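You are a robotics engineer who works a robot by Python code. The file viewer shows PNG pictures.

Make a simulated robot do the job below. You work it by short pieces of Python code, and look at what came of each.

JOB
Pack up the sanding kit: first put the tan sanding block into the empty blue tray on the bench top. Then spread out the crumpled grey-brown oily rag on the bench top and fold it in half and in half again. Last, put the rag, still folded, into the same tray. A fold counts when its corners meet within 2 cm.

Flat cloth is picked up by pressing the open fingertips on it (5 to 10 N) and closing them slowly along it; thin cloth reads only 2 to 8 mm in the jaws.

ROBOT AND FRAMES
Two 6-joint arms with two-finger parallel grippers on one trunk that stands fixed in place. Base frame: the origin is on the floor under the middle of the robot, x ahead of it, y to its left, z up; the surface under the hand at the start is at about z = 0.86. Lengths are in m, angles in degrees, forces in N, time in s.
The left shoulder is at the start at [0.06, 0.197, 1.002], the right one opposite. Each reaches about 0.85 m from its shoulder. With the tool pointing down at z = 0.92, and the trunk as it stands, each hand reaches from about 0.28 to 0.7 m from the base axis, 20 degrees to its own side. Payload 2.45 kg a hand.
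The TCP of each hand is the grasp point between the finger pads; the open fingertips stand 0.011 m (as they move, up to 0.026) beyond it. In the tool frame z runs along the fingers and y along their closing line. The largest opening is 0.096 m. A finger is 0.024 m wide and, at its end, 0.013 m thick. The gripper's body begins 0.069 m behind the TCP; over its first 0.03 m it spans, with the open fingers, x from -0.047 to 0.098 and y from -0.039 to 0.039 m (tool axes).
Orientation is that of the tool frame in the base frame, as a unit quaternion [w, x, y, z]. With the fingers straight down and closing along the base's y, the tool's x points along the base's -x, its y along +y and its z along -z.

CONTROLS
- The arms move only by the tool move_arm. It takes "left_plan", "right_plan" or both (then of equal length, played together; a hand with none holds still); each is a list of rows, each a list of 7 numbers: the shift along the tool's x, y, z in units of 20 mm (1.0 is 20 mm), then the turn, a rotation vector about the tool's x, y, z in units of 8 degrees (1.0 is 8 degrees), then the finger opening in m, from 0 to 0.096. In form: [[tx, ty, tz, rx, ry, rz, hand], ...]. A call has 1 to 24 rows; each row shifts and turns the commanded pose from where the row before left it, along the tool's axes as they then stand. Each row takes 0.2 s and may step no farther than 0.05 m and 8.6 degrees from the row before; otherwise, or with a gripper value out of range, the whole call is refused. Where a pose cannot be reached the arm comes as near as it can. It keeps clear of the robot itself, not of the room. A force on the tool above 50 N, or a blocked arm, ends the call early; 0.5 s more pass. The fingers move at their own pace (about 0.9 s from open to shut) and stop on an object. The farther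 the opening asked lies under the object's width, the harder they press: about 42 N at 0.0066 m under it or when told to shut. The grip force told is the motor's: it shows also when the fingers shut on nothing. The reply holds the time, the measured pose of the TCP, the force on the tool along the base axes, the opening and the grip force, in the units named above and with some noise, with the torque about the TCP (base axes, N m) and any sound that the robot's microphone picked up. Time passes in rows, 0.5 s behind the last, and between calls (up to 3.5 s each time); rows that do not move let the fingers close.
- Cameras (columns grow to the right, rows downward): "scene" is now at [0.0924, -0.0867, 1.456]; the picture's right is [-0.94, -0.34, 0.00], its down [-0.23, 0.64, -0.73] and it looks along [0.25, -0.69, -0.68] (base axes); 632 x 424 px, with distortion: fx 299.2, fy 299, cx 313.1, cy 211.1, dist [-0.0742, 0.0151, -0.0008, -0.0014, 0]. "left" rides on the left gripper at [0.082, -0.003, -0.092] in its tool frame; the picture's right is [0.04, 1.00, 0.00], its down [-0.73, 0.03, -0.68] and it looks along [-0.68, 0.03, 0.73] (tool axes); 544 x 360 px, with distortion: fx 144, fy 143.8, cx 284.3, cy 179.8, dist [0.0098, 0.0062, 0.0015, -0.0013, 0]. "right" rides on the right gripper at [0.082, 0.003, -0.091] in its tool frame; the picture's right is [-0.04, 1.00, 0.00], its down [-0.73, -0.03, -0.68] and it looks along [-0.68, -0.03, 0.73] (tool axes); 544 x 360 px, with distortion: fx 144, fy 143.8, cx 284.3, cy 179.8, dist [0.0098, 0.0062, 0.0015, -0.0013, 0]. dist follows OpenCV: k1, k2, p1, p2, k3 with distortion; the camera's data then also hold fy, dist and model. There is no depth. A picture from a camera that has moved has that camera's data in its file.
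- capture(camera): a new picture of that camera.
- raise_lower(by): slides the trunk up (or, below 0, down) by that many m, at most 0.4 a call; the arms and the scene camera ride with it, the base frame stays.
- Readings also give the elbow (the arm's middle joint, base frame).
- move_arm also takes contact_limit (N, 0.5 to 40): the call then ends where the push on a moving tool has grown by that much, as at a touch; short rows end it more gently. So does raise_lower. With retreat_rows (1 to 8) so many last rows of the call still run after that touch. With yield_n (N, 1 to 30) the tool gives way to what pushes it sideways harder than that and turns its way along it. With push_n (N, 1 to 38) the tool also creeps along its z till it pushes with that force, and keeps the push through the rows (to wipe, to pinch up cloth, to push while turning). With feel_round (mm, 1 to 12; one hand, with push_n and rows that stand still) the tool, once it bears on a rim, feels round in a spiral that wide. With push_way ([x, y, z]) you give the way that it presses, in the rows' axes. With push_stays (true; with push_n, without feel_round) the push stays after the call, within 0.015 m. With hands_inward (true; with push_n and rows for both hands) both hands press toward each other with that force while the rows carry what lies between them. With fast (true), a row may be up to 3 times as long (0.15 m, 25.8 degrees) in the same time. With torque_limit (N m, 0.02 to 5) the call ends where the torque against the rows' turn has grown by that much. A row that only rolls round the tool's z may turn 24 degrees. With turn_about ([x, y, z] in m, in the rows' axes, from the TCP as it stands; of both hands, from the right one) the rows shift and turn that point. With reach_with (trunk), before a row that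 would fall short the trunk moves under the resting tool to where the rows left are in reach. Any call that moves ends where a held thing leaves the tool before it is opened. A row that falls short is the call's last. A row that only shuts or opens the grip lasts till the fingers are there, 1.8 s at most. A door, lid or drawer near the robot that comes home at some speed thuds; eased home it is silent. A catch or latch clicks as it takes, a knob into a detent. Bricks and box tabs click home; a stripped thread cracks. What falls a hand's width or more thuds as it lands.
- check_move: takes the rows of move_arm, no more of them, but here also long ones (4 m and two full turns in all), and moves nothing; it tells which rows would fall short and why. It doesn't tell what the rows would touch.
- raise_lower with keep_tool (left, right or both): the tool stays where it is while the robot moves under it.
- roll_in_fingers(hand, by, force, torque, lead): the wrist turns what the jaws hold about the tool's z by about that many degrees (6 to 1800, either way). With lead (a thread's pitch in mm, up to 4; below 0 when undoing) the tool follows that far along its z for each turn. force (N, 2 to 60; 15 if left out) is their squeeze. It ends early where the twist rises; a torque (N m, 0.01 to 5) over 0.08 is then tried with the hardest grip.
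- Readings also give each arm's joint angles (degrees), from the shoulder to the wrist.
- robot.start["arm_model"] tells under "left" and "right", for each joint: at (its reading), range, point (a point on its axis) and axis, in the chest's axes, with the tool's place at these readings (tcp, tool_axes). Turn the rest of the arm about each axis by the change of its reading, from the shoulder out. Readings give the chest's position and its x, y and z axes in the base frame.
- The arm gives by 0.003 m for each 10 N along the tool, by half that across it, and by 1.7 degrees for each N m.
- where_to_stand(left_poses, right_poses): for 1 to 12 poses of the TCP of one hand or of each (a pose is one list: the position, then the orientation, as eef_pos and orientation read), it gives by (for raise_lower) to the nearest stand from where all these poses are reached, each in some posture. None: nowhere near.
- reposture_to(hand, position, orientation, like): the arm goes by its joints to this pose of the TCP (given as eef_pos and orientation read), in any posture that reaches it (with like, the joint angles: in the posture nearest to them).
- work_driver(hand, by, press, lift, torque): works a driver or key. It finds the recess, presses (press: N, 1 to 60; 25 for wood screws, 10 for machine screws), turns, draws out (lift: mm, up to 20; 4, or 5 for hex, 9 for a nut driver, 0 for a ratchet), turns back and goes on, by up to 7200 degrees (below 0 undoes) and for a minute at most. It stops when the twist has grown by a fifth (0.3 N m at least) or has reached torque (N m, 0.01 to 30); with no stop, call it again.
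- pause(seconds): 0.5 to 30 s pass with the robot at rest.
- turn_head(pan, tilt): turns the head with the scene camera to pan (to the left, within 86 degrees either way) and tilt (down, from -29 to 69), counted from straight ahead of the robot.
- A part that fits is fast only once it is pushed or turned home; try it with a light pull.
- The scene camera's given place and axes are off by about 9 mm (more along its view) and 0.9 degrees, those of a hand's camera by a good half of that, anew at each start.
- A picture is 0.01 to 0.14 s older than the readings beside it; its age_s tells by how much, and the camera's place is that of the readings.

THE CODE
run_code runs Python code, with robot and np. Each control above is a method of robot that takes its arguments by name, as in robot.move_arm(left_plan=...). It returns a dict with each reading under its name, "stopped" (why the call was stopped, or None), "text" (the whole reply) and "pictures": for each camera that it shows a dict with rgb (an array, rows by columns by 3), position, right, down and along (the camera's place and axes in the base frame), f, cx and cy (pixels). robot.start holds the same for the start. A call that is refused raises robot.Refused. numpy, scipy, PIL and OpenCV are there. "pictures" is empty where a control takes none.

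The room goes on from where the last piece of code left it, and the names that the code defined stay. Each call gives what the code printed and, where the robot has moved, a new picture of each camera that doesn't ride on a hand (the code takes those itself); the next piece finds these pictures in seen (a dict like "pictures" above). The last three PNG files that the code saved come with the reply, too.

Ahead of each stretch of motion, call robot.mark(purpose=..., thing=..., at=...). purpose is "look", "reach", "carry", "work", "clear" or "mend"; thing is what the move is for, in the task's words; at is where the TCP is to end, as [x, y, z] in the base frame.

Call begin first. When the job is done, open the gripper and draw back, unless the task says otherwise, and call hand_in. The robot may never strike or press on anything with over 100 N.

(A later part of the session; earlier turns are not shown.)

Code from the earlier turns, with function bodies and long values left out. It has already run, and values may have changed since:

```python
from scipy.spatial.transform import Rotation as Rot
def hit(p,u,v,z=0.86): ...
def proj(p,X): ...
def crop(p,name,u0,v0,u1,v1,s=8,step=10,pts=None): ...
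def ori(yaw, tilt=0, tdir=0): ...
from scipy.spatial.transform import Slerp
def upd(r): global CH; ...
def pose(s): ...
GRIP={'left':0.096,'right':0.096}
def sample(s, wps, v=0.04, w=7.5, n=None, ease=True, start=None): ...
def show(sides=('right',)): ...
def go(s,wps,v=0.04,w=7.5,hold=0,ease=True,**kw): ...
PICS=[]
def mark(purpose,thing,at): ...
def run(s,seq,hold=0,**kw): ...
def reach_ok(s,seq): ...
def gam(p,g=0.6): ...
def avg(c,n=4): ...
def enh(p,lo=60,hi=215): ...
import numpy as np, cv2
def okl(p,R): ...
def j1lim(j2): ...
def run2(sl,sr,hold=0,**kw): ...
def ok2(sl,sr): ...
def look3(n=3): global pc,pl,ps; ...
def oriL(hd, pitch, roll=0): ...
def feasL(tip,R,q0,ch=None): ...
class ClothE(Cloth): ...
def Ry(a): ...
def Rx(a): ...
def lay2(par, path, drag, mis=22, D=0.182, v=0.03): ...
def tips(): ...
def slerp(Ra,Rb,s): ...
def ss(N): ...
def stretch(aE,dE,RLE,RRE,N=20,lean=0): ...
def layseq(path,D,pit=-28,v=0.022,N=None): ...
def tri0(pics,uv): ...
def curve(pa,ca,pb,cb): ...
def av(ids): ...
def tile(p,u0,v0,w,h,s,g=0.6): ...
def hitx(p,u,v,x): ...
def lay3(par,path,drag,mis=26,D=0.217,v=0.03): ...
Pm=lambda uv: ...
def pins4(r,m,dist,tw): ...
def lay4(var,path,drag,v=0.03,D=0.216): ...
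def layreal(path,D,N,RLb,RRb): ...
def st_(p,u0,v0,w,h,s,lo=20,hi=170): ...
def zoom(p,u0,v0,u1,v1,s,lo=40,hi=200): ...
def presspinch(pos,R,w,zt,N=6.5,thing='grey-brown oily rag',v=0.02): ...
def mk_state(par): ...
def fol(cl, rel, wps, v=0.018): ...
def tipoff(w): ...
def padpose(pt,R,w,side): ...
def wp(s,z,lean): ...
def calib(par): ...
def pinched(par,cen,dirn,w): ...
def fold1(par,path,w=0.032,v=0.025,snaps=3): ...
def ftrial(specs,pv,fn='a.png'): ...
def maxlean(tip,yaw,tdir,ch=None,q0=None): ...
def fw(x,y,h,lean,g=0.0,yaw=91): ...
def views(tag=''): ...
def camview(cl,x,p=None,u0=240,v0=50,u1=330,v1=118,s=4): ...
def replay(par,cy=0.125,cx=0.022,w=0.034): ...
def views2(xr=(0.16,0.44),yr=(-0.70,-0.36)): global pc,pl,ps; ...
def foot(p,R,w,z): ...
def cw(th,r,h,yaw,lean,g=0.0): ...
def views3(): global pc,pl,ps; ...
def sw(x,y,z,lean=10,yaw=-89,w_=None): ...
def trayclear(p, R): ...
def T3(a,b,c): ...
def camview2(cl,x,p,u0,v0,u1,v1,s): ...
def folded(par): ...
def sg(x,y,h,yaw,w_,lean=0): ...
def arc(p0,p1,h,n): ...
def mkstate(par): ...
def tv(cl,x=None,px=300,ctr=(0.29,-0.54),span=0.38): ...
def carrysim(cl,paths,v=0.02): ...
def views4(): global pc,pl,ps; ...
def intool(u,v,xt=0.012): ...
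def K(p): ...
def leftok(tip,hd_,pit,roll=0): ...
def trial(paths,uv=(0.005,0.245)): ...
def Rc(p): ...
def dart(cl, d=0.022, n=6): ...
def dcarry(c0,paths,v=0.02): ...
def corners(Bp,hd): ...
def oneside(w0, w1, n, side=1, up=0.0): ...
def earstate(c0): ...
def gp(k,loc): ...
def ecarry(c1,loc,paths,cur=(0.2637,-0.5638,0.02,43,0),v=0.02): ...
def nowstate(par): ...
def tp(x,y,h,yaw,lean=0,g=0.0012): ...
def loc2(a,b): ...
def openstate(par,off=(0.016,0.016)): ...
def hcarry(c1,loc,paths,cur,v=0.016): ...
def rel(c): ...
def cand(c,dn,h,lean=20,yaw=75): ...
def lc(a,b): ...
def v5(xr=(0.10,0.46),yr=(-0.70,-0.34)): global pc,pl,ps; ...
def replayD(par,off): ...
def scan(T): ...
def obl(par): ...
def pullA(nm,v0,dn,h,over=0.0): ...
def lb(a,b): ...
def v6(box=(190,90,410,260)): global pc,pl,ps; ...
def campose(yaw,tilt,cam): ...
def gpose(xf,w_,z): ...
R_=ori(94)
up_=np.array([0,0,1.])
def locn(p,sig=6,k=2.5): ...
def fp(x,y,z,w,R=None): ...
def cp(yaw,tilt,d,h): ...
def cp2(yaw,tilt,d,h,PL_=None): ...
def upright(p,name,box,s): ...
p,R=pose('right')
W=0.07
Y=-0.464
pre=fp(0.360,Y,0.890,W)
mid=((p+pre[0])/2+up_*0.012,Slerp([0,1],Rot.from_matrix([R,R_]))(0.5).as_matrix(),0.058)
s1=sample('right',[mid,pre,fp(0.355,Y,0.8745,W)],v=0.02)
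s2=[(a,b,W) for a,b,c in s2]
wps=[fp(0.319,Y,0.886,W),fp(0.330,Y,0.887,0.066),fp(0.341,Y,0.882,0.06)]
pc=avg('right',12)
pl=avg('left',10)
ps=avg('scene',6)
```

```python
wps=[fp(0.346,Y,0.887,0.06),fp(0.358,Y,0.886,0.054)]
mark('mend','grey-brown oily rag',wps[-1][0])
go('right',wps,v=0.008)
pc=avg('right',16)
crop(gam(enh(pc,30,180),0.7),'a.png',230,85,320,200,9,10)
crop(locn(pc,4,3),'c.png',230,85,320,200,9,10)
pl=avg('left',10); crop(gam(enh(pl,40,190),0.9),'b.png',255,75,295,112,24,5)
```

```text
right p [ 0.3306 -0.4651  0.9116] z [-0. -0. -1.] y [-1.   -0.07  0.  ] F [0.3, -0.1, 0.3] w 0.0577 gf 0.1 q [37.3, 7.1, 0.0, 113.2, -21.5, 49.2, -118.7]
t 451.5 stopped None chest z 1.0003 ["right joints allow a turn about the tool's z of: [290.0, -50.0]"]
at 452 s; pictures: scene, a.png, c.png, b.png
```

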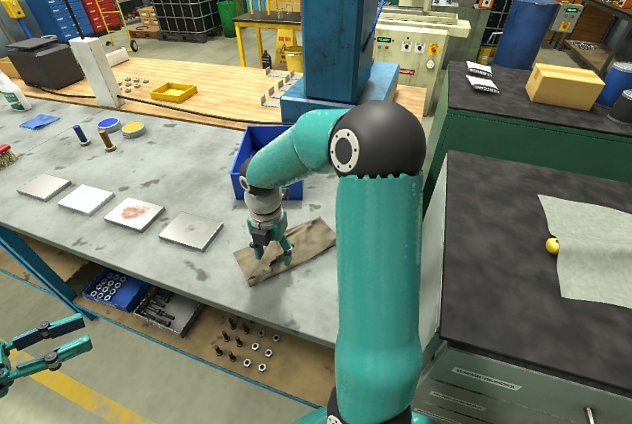

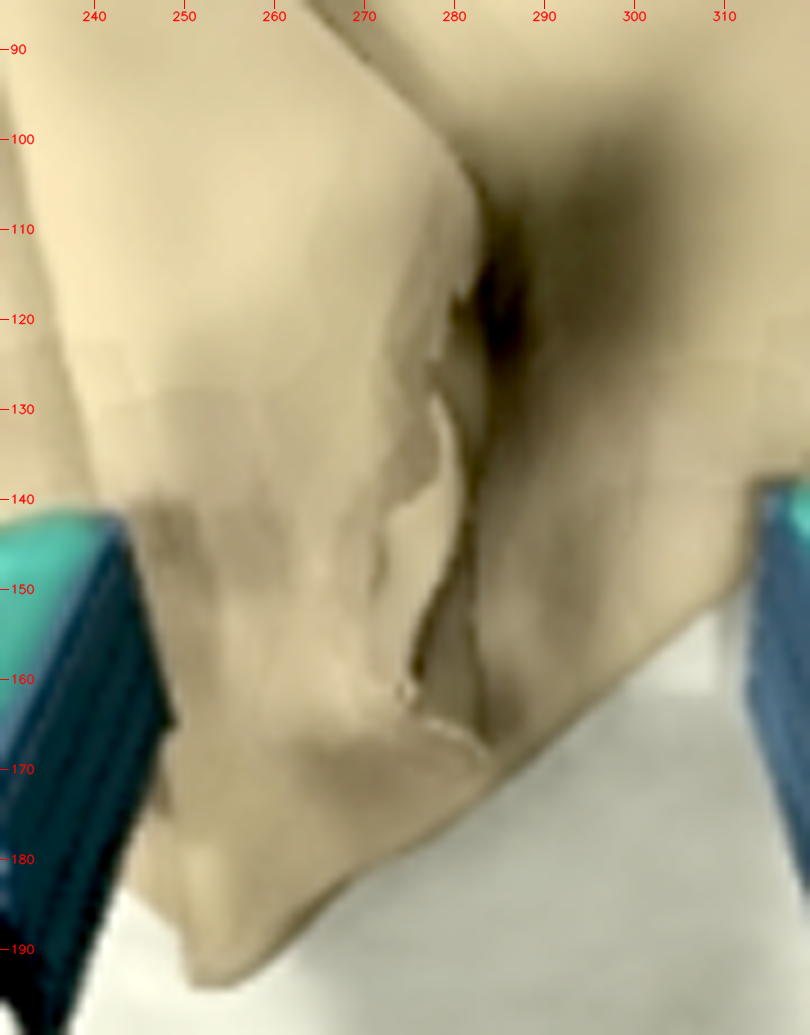

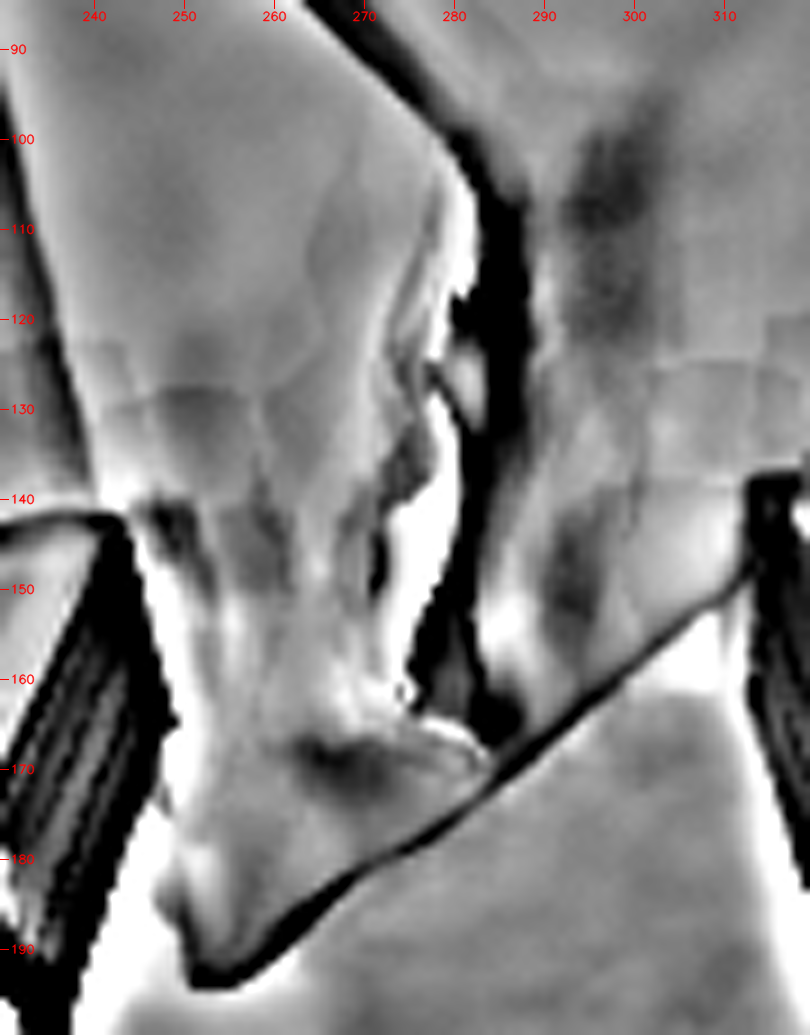

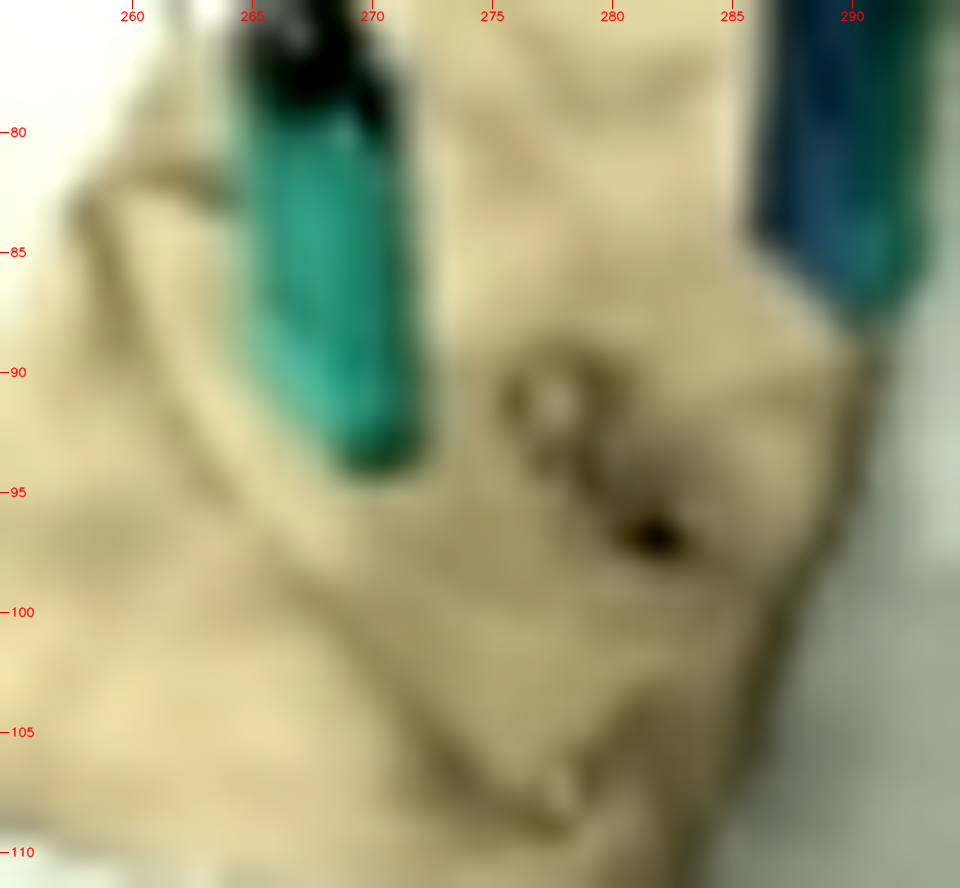

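```python
W=0.066
wps=[fp(0.345,Y,0.8815,0.060),fp(0.328,Y,0.8808,W),fp(0.311,Y,0.8795,W),fp(0.311,Y,0.892,W),fp(0.316,Y,0.906,W)]
mark('mend','grey-brown oily rag',wps[-1][0])
go('right',wps,v=0.007)
pc=avg('right',16)
crop(gam(enh(pc,30,180),0.7),'a.png',200,60,310,180,8,10)
ps=avg('scene',6); crop(gam(enh(ps,30,200),0.8),'c.png',235,235,305,290,14,10)
pl=avg('left',10); crop(gam(enh(pl,40,190),0.9),'b.png',255,75,300,115,22,5)
```

```text
right p [ 0.2832 -0.466   0.9252] z [ 0. -0. -1.] y [-1.   -0.07 -0.  ] F [-0.1, -0.7, -0.2] w 0.0652 gf 0.0 q [42.4, -0.4, 0.0, 119.1, -19.7, 48.9, -125.0]
t 454.7 stopped None chest z 1.0003 ["right joints allow a turn about the tool's z of: [290.0, -40.0]"]
at 455 s; pictures: scene, a.png, c.png, b.png
```

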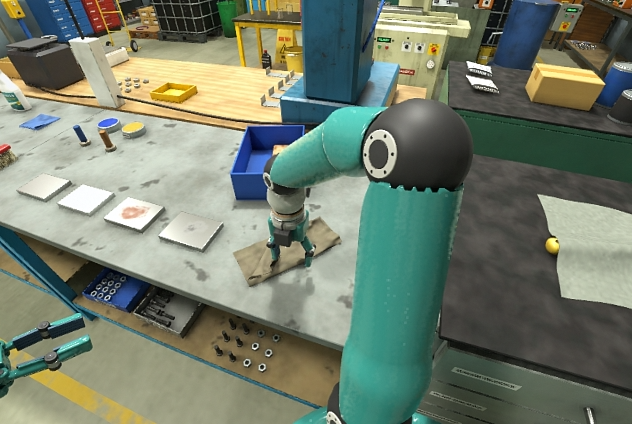

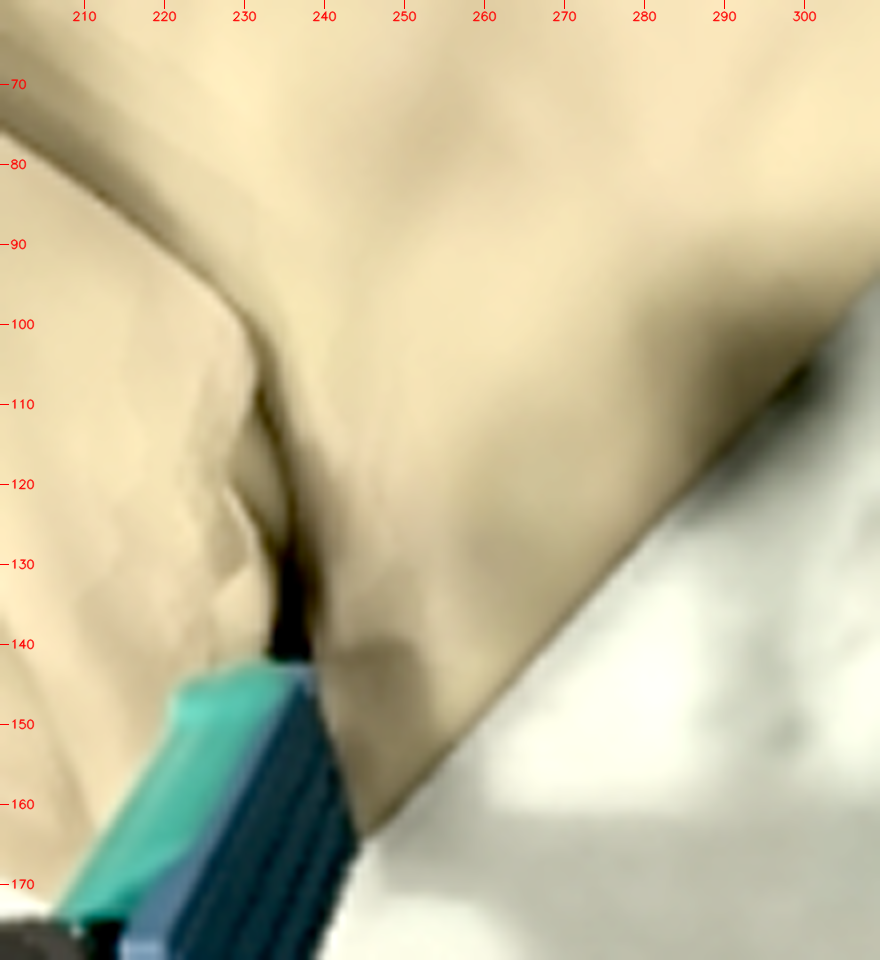

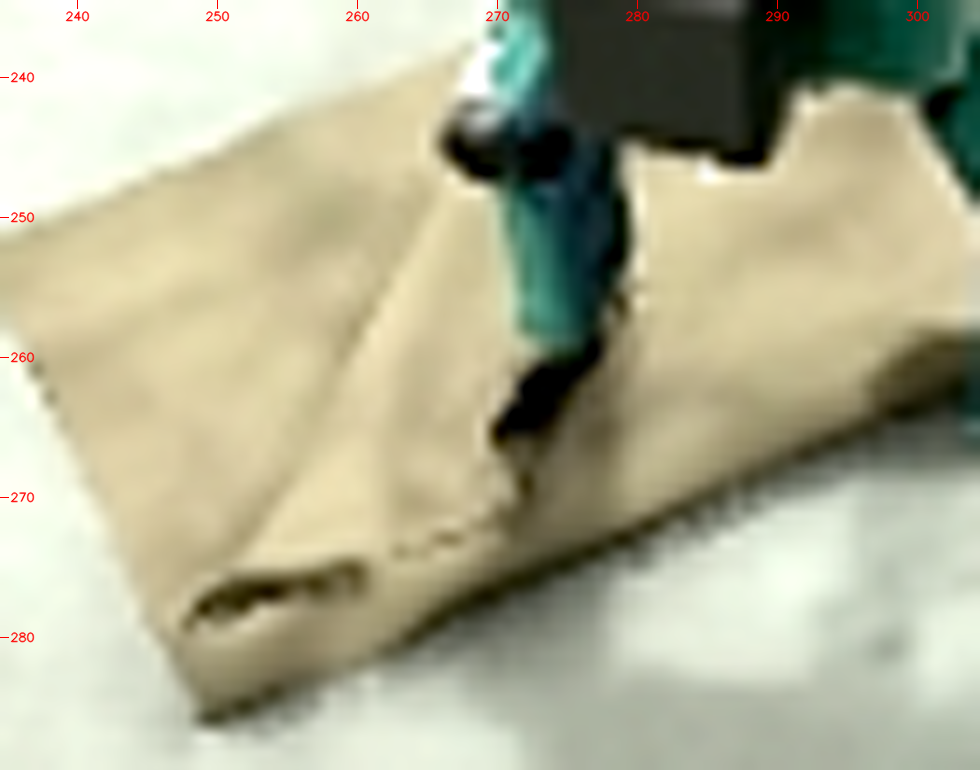

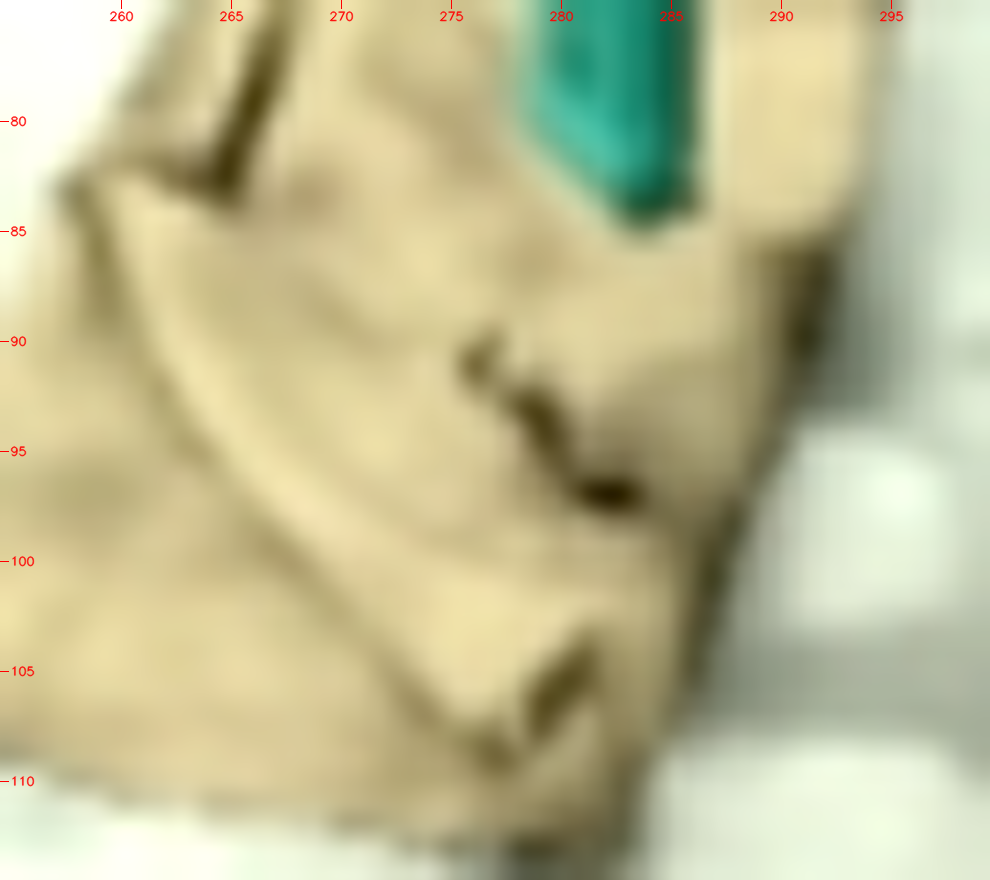

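```python
PL=np.array([0.335,-0.467,0.876])
q2,R2=cp2(128,36,0.045,0.052)
print(q2,(q2+R2[:,2]*0.024)[2]-0.012*np.sin(np.radians(36)), min((q2+R2@np.array([x,0,z]))[2] for x,z in [(0.098,-0.069),(0.098,-0.1),(0.03,-0.03)]))
p,R=pose('right')
seq=sample('right',[((p+q2)/2+up_*0.01,Slerp([0,1],Rot.from_matrix([R,R2]))(0.5).as_matrix(),0.06),(q2,R2,0.055)],v=0.025)
mark('look','grey-brown oily rag',q2)
if reach_ok('right',seq): run('right',seq)
pC=avg('right',20)
uv=proj(pC,PL)[0]; print(uv)
upright(gam(enh(pC,10,190),0.7),'a.png',(170,0,400,150),5.5)
upright(locn(pC,4,3),'b.png',(170,0,400,150),5.5)
```

```text
[ 0.30243236 -0.41800611  0.89812282] 0.8716529851131746 0.896342033892892
right p [ 0.3032 -0.4175  0.8976] z [-0.36  0.47 -0.81] y [-0.79 -0.62 -0.  ] F [0.0, 0.0, -1.0] w 0.0561 gf 0.0 q [40.9, 22.7, 0.0, 97.4, -6.7, 82.3, -163.0]
t 456.9 stopped None chest z 1.0003 ["right joints allow a turn about the tool's z of: [330.0, -10.0]"]
[280.76382063  71.0024215 ]
at 457 s; pictures: scene, a.png, b.png
```

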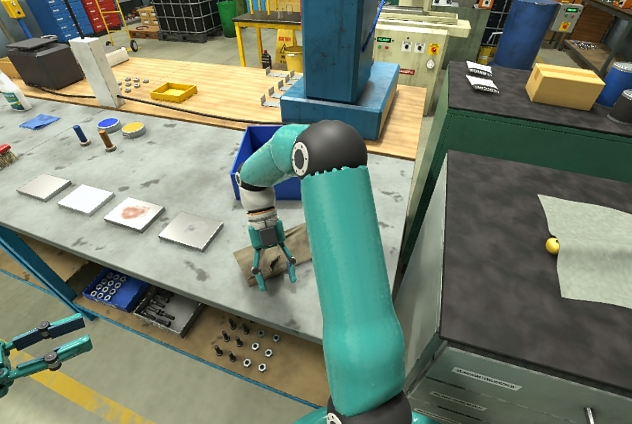

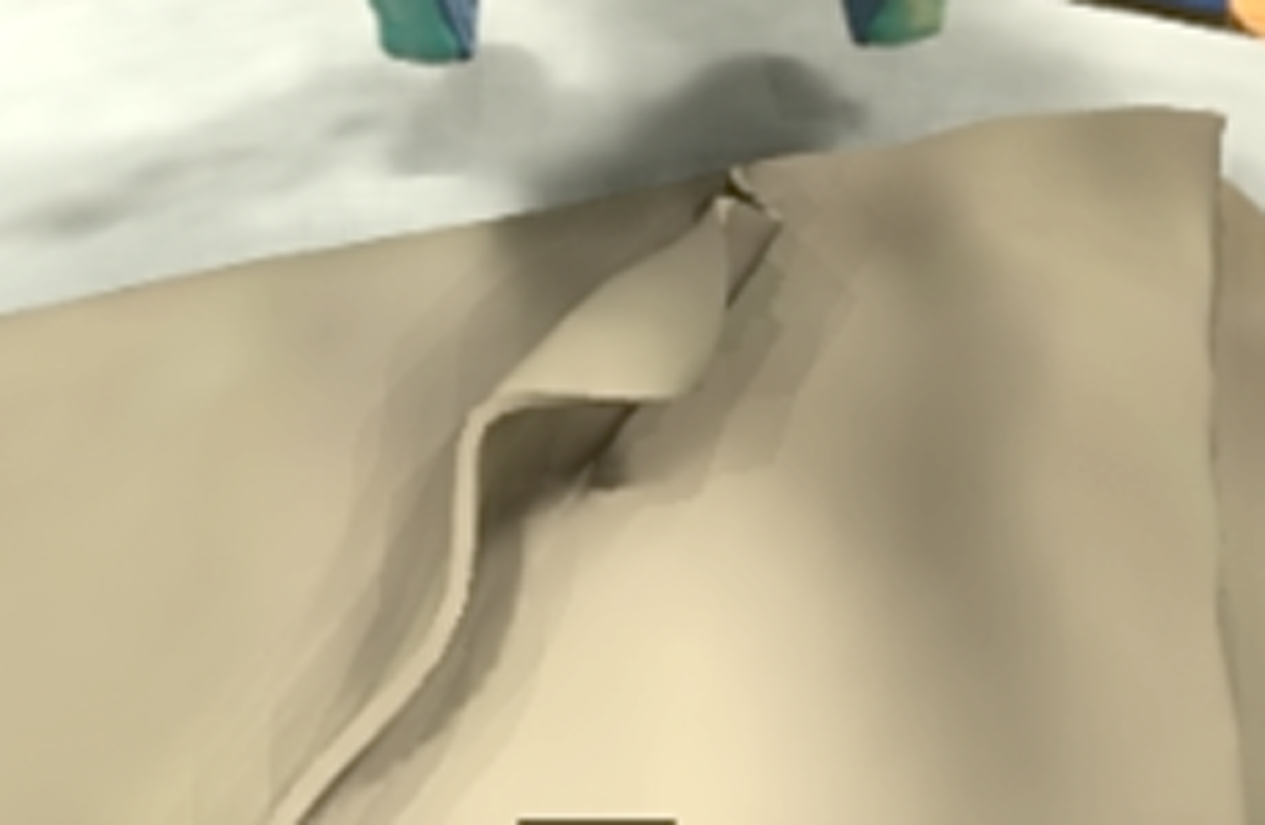

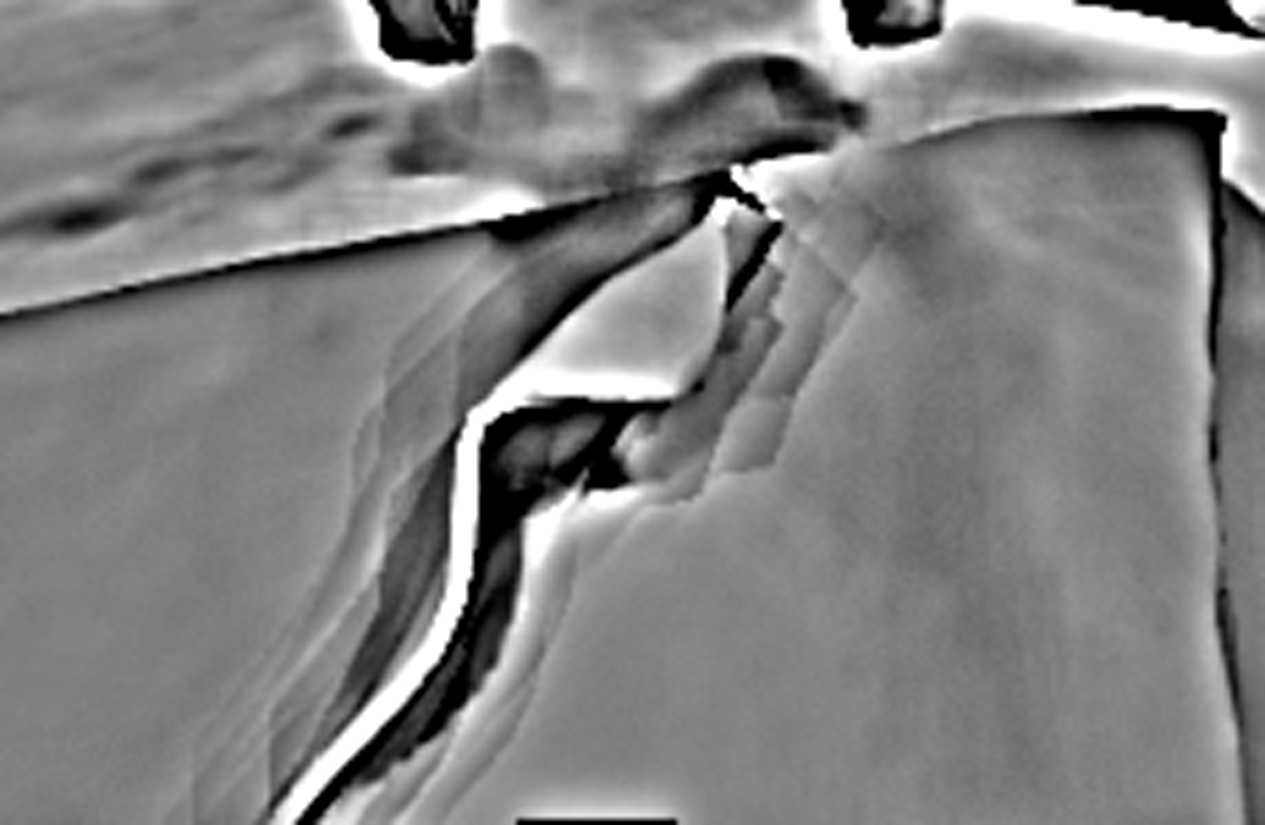

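```python
pC=avg('right',40)
upright(gam(enh(pC,30,170),0.8),'a.png',(240,50,325,130),12)
U=lambda x,y:(400-x/5.5-0.5,150-y/5.5-0.5)
pD=[q for c,q in PICS if c=='right']
pQ=pc
print('tip',tri0([pC,pQ],[U(675,400),(226,134)]))
print('Q',tri0([pC,pQ],[U(475,415),(232,128)]))
for nm,xy in dict(tip=(675,400),Q=(475,415),P=(450,630),R=(722,200),V=(778,217),F1=(735,170),M=(590,480)).items():
    print(nm,np.round(U(*xy),1),[hit(pC,*U(*xy),z)[:2].round(4).tolist() for z in (0.872,0.878,0.884,0.890)])
print(np.array(pC['position']).round(4))
ps=avg('scene',6); crop(gam(enh(ps,30,200),0.8),'c.png',235,235,305,290,14,10)
pl=avg('left',10); crop(gam(enh(pl,40,190),0.9),'b.png',255,75,300,115,22,5)
```

```text
tip (array([ 0.33587096, -0.46777461,  0.87781754]), np.float64(0.001853891597769764))
Q (array([ 0.32737839, -0.4763453 ,  0.88032297]), np.float64(0.0004628294392175245))
tip [276.8  76.8] [[0.3328, -0.4611], [0.336, -0.4657], [0.3392, -0.4703], [0.3424, -0.4749]]
Q [313.1  74. ] [[0.3211, -0.4709], [0.3256, -0.4744], [0.33, -0.478], [0.3345, -0.4815]]
P [317.7  35. ] [[0.3302, -0.481], [0.3337, -0.4835], [0.3372, -0.4859], [0.3407, -0.4883]]
R [268.2 113.1] [[0.3237, -0.4386], [0.3279, -0.4457], [0.3321, -0.4527], [0.3363, -0.4598]]
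V [258. 110.] [[0.3298, -0.4376], [0.3333, -0.4448], [0.3368, -0.452], [0.3404, -0.4591]]
F1 [265.9 118.6] [[0.3223, -0.4333], [0.3266, -0.4409], [0.331, -0.4486], [0.3353, -0.4562]]
M [292.2  62.2] [[0.3313, -0.4696], [0.3347, -0.4733], [0.3381, -0.477], [0.3414, -0.4806]]
[ 0.3622 -0.5034  0.927 ]
at 457 s; pictures: a.png, c.png, b.png
```

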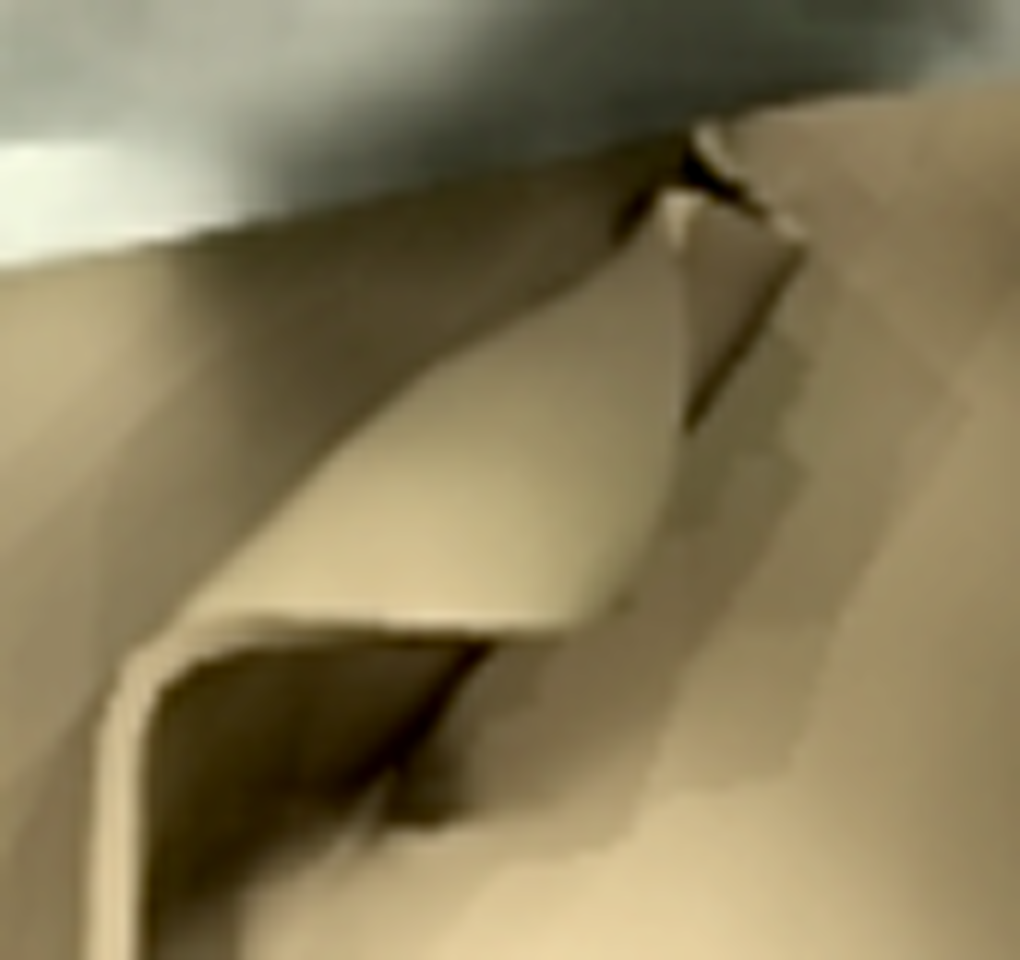

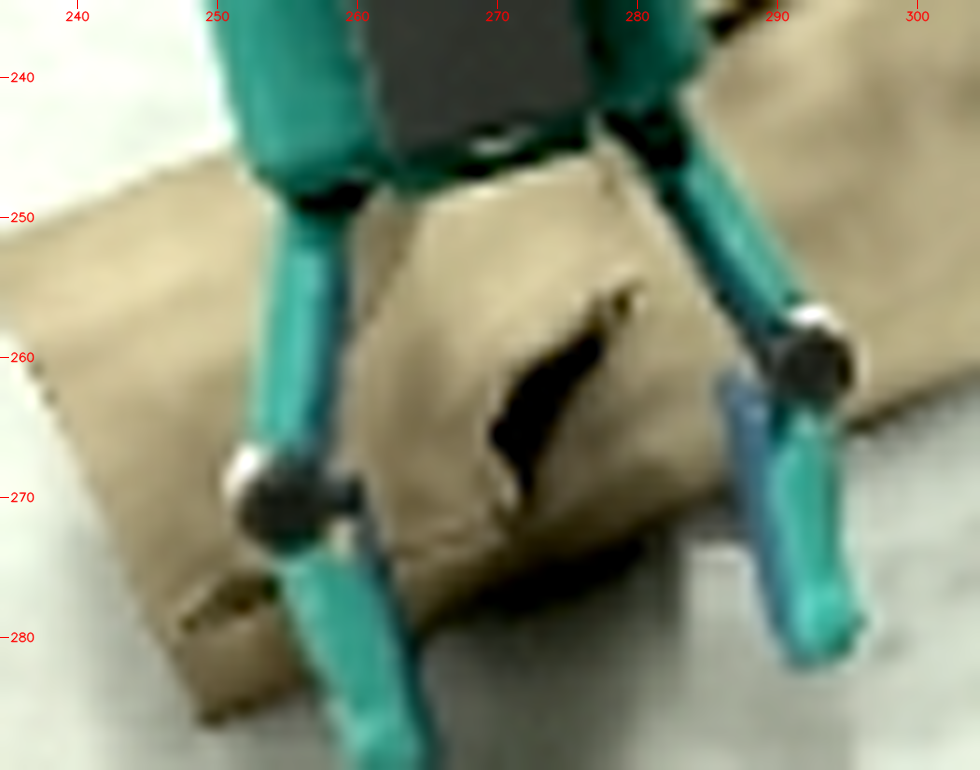

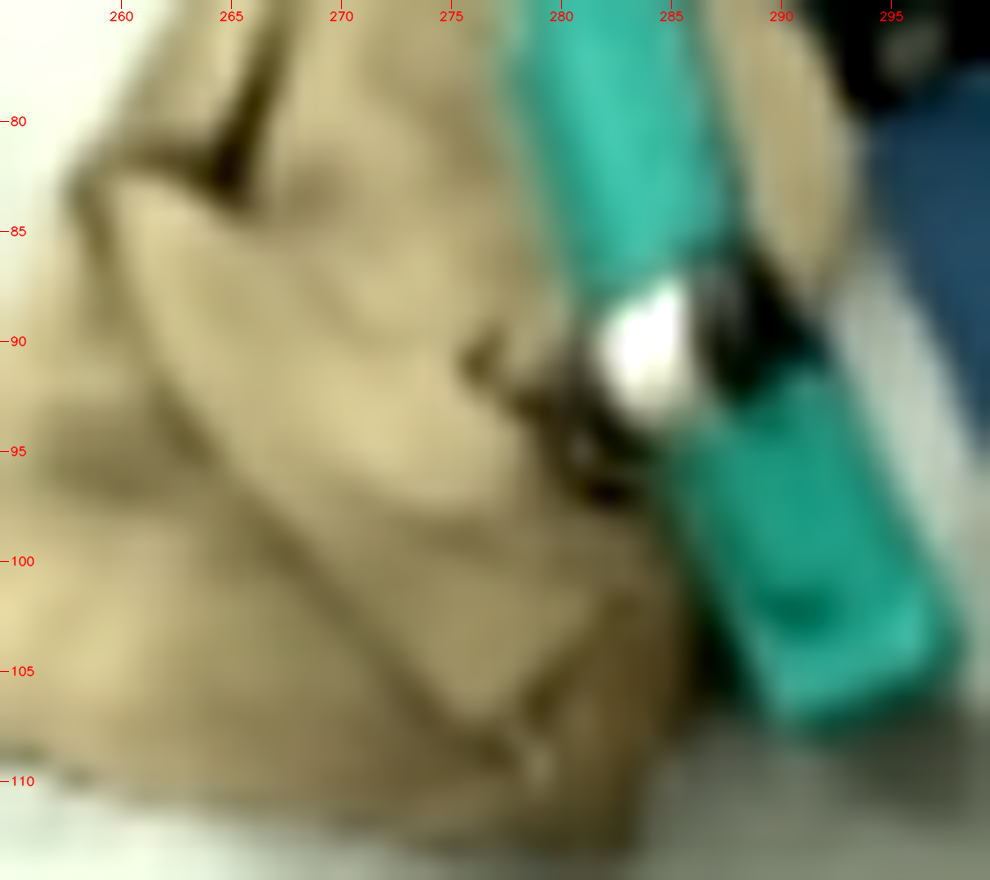

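```python
RL=ori(94,25,184); Y=-0.469; W=0.03
p,R=pose('right')
pre=fp(0.349,Y,0.892,W,RL)
mid=((p+pre[0])/2+up_*0.02,Slerp([0,1],Rot.from_matrix([R,RL]))(0.5).as_matrix(),0.04)
s1=sample('right',[mid,pre,fp(0.345,Y,0.878,W,RL)],v=0.02)
s2=sample('right',[fp(0.340,Y,0.8752,W,RL),fp(0.333,Y,0.8756,W,RL),fp(0.3285,Y,0.8785,W,RL),fp(0.3255,Y,0.8815,W,RL)],v=0.004,start=s1[-1][:2],ease=False)
s2=[(a,b,W) for a,b,c in s2]
def lowz(a,b,c): return min((a+b@np.array([sx*0.012,sy*(c/2+t),tipoff(c)]))[2] for sx in (-1,1) for sy in (-1,1) for t in (0,0.013))
print(len(s1),len(s2),[round(float(lowz(*x)),4) for x in s1+s2])
mark('mend','grey-brown oily rag',s2[-1][0])
if reach_ok('right',s1+s2): run('right',s1+s2)
pc=avg('right',16)
crop(gam(enh(pc,30,180),0.7),'a.png',235,90,325,200,9,10)
pl=avg('left',10); crop(gam(enh(pl,40,190),0.9),'b.png',255,75,300,115,22,5)
```

```text
9 6 [0.8786, 0.8878, 0.8937, 0.8947, 0.8931, 0.8907, 0.8875, 0.8794, 0.8725, 0.8702, 0.8697, 0.87, 0.8709, 0.8733, 0.876]
right p [ 0.3217 -0.4701  0.9102] z [-0.42 -0.03 -0.9 ] y [-0.9  -0.06  0.43] F [-0.2, 0.0, 0.9] w 0.0304 gf 0.0 q [31.0, 19.8, 0.0, 99.4, -31.6, 75.7, -108.5]
t 460.4 stopped None chest z 1.0003 ["right joints allow a turn about the tool's z of: [280.0, -60.0]"]
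at 460 s; pictures: scene, a.png, b.png
```

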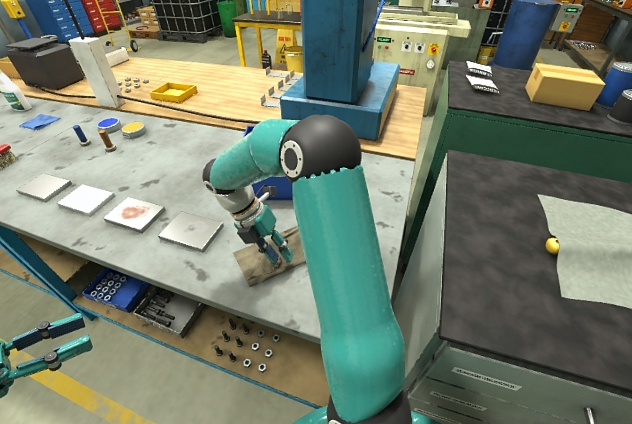

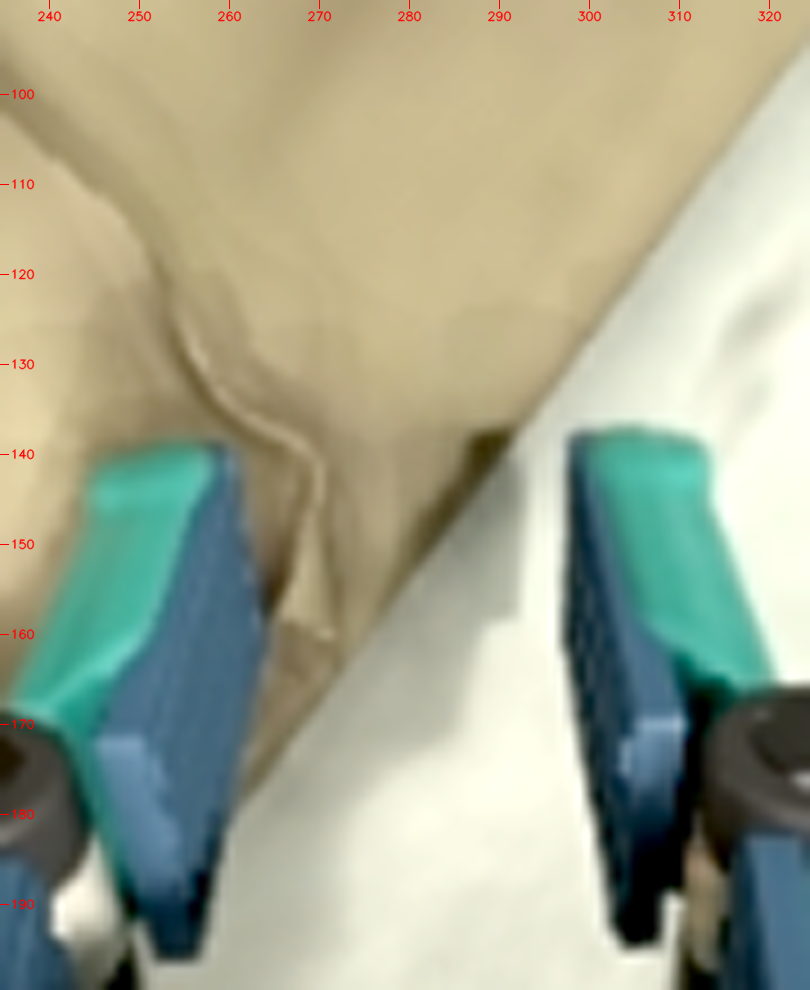

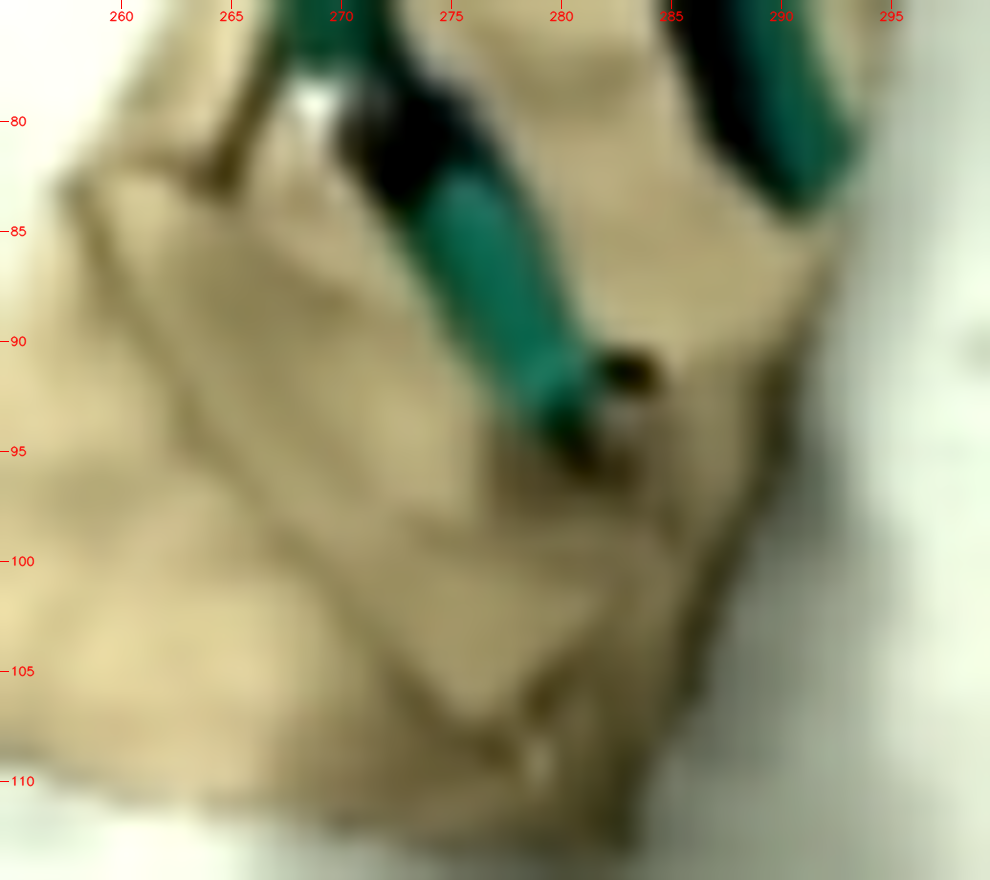

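```python
rows=oneside(0.03,0.0012,6,side=-1,up=0.003)
p,R=pose('right'); mark('mend','grey-brown oily rag',p-R[:,1]*0.0144)
r=upd(robot.move_arm(right_plan=rows)); GRIP['right']=0.0012; show()
pc=avg('right',16)
crop(gam(enh(pc,30,180),0.7),'a.png',235,90,325,200,9,10)
pl=avg('left',10); crop(gam(enh(pl,40,190),0.9),'b.png',255,75,300,115,22,5)
```

```text
right p [ 0.3371 -0.47    0.908 ] z [-0.42 -0.03 -0.91] y [-0.9  -0.07  0.42] F [-0.2, 0.4, 0.7] w 0.0 gf 37.7 q [30.0, 22.0, 0.0, 96.5, -31.1, 76.8, -108.2]
t 461.9 stopped None chest z 1.0003 ["right joints allow a turn about the tool's z of: [280.0, -60.0]"]
at 467 s; pictures: scene, a.png, b.png
```

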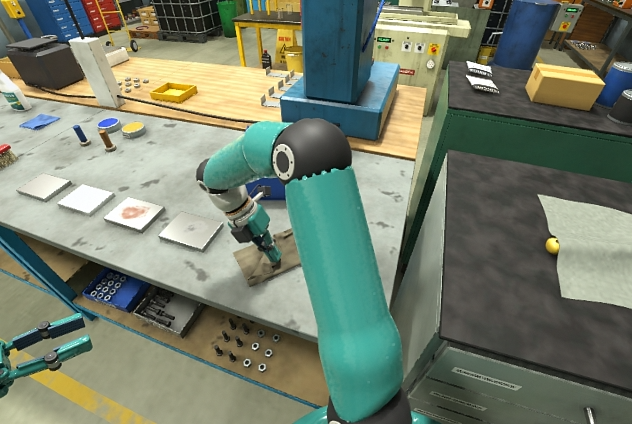

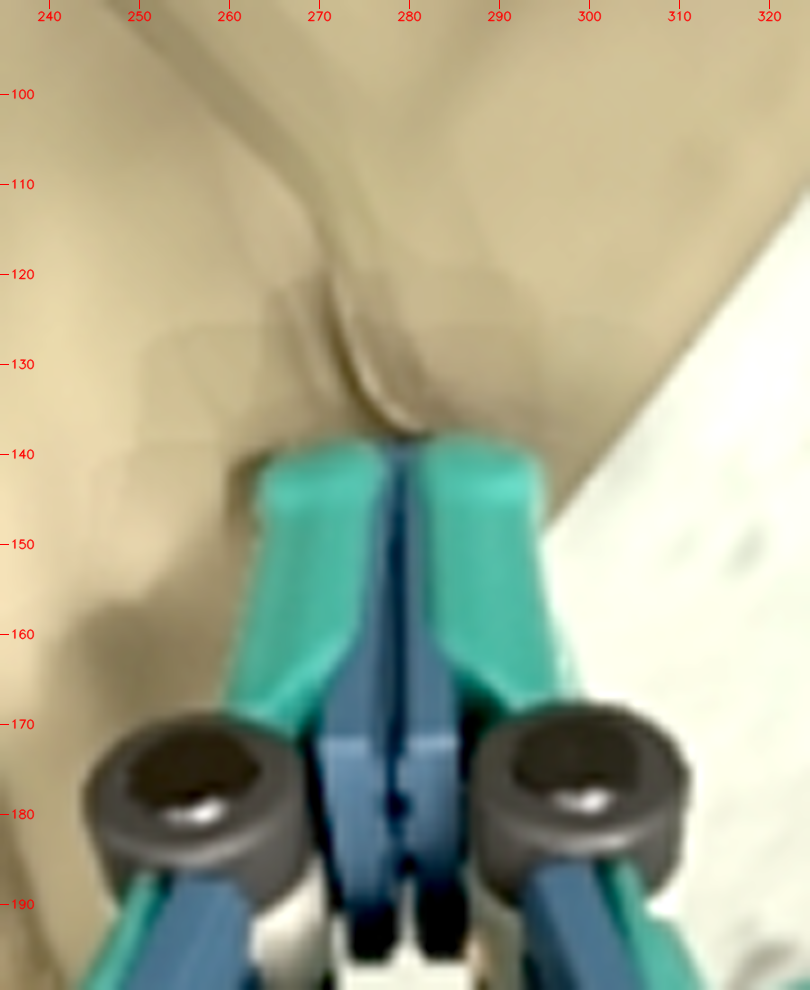

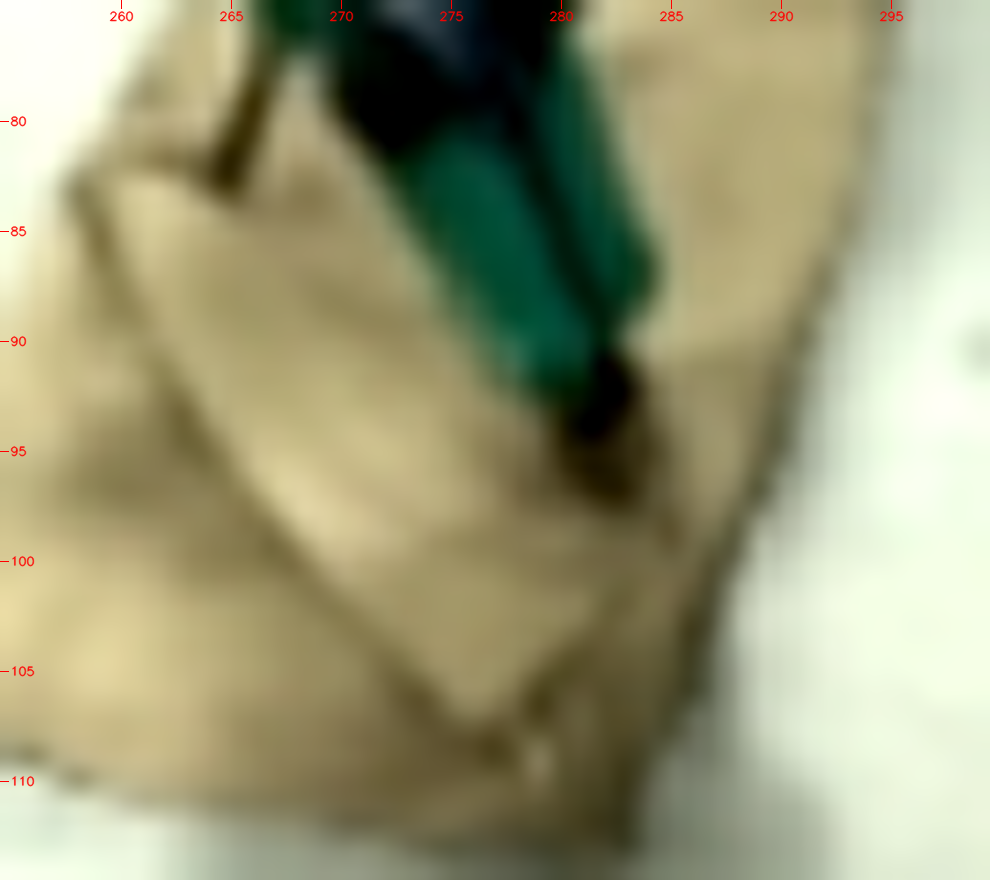

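```python
rows=oneside(0.0012,0.024,3,side=-1)
p,R=pose('right'); mark('mend','grey-brown oily rag',p+R[:,1]*0.0114)
r=upd(robot.move_arm(right_plan=rows)); GRIP['right']=0.024; show()
pc=avg('right',16)
crop(gam(enh(pc,30,180),0.7),'a.png',235,90,325,200,9,10)
pl=avg('left',10); crop(gam(enh(pl,40,190),0.9),'b.png',255,75,300,115,22,5)
ps=avg('scene',6); crop(gam(enh(ps,30,200),0.8),'c.png',235,235,305,290,14,10)
```

```text
right p [ 0.3252 -0.4718  0.912 ] z [-0.42 -0.03 -0.91] y [-0.9  -0.07  0.42] F [-0.2, -0.5, -0.6] w 0.0246 gf 0.0 q [30.6, 20.3, 0.0, 98.1, -31.3, 76.6, -108.7]
t 468.1 stopped None chest z 1.0003 ["right joints allow a turn about the tool's z of: [280.0, -60.0]"]
at 468 s; pictures: scene, a.png, b.png, c.png
```

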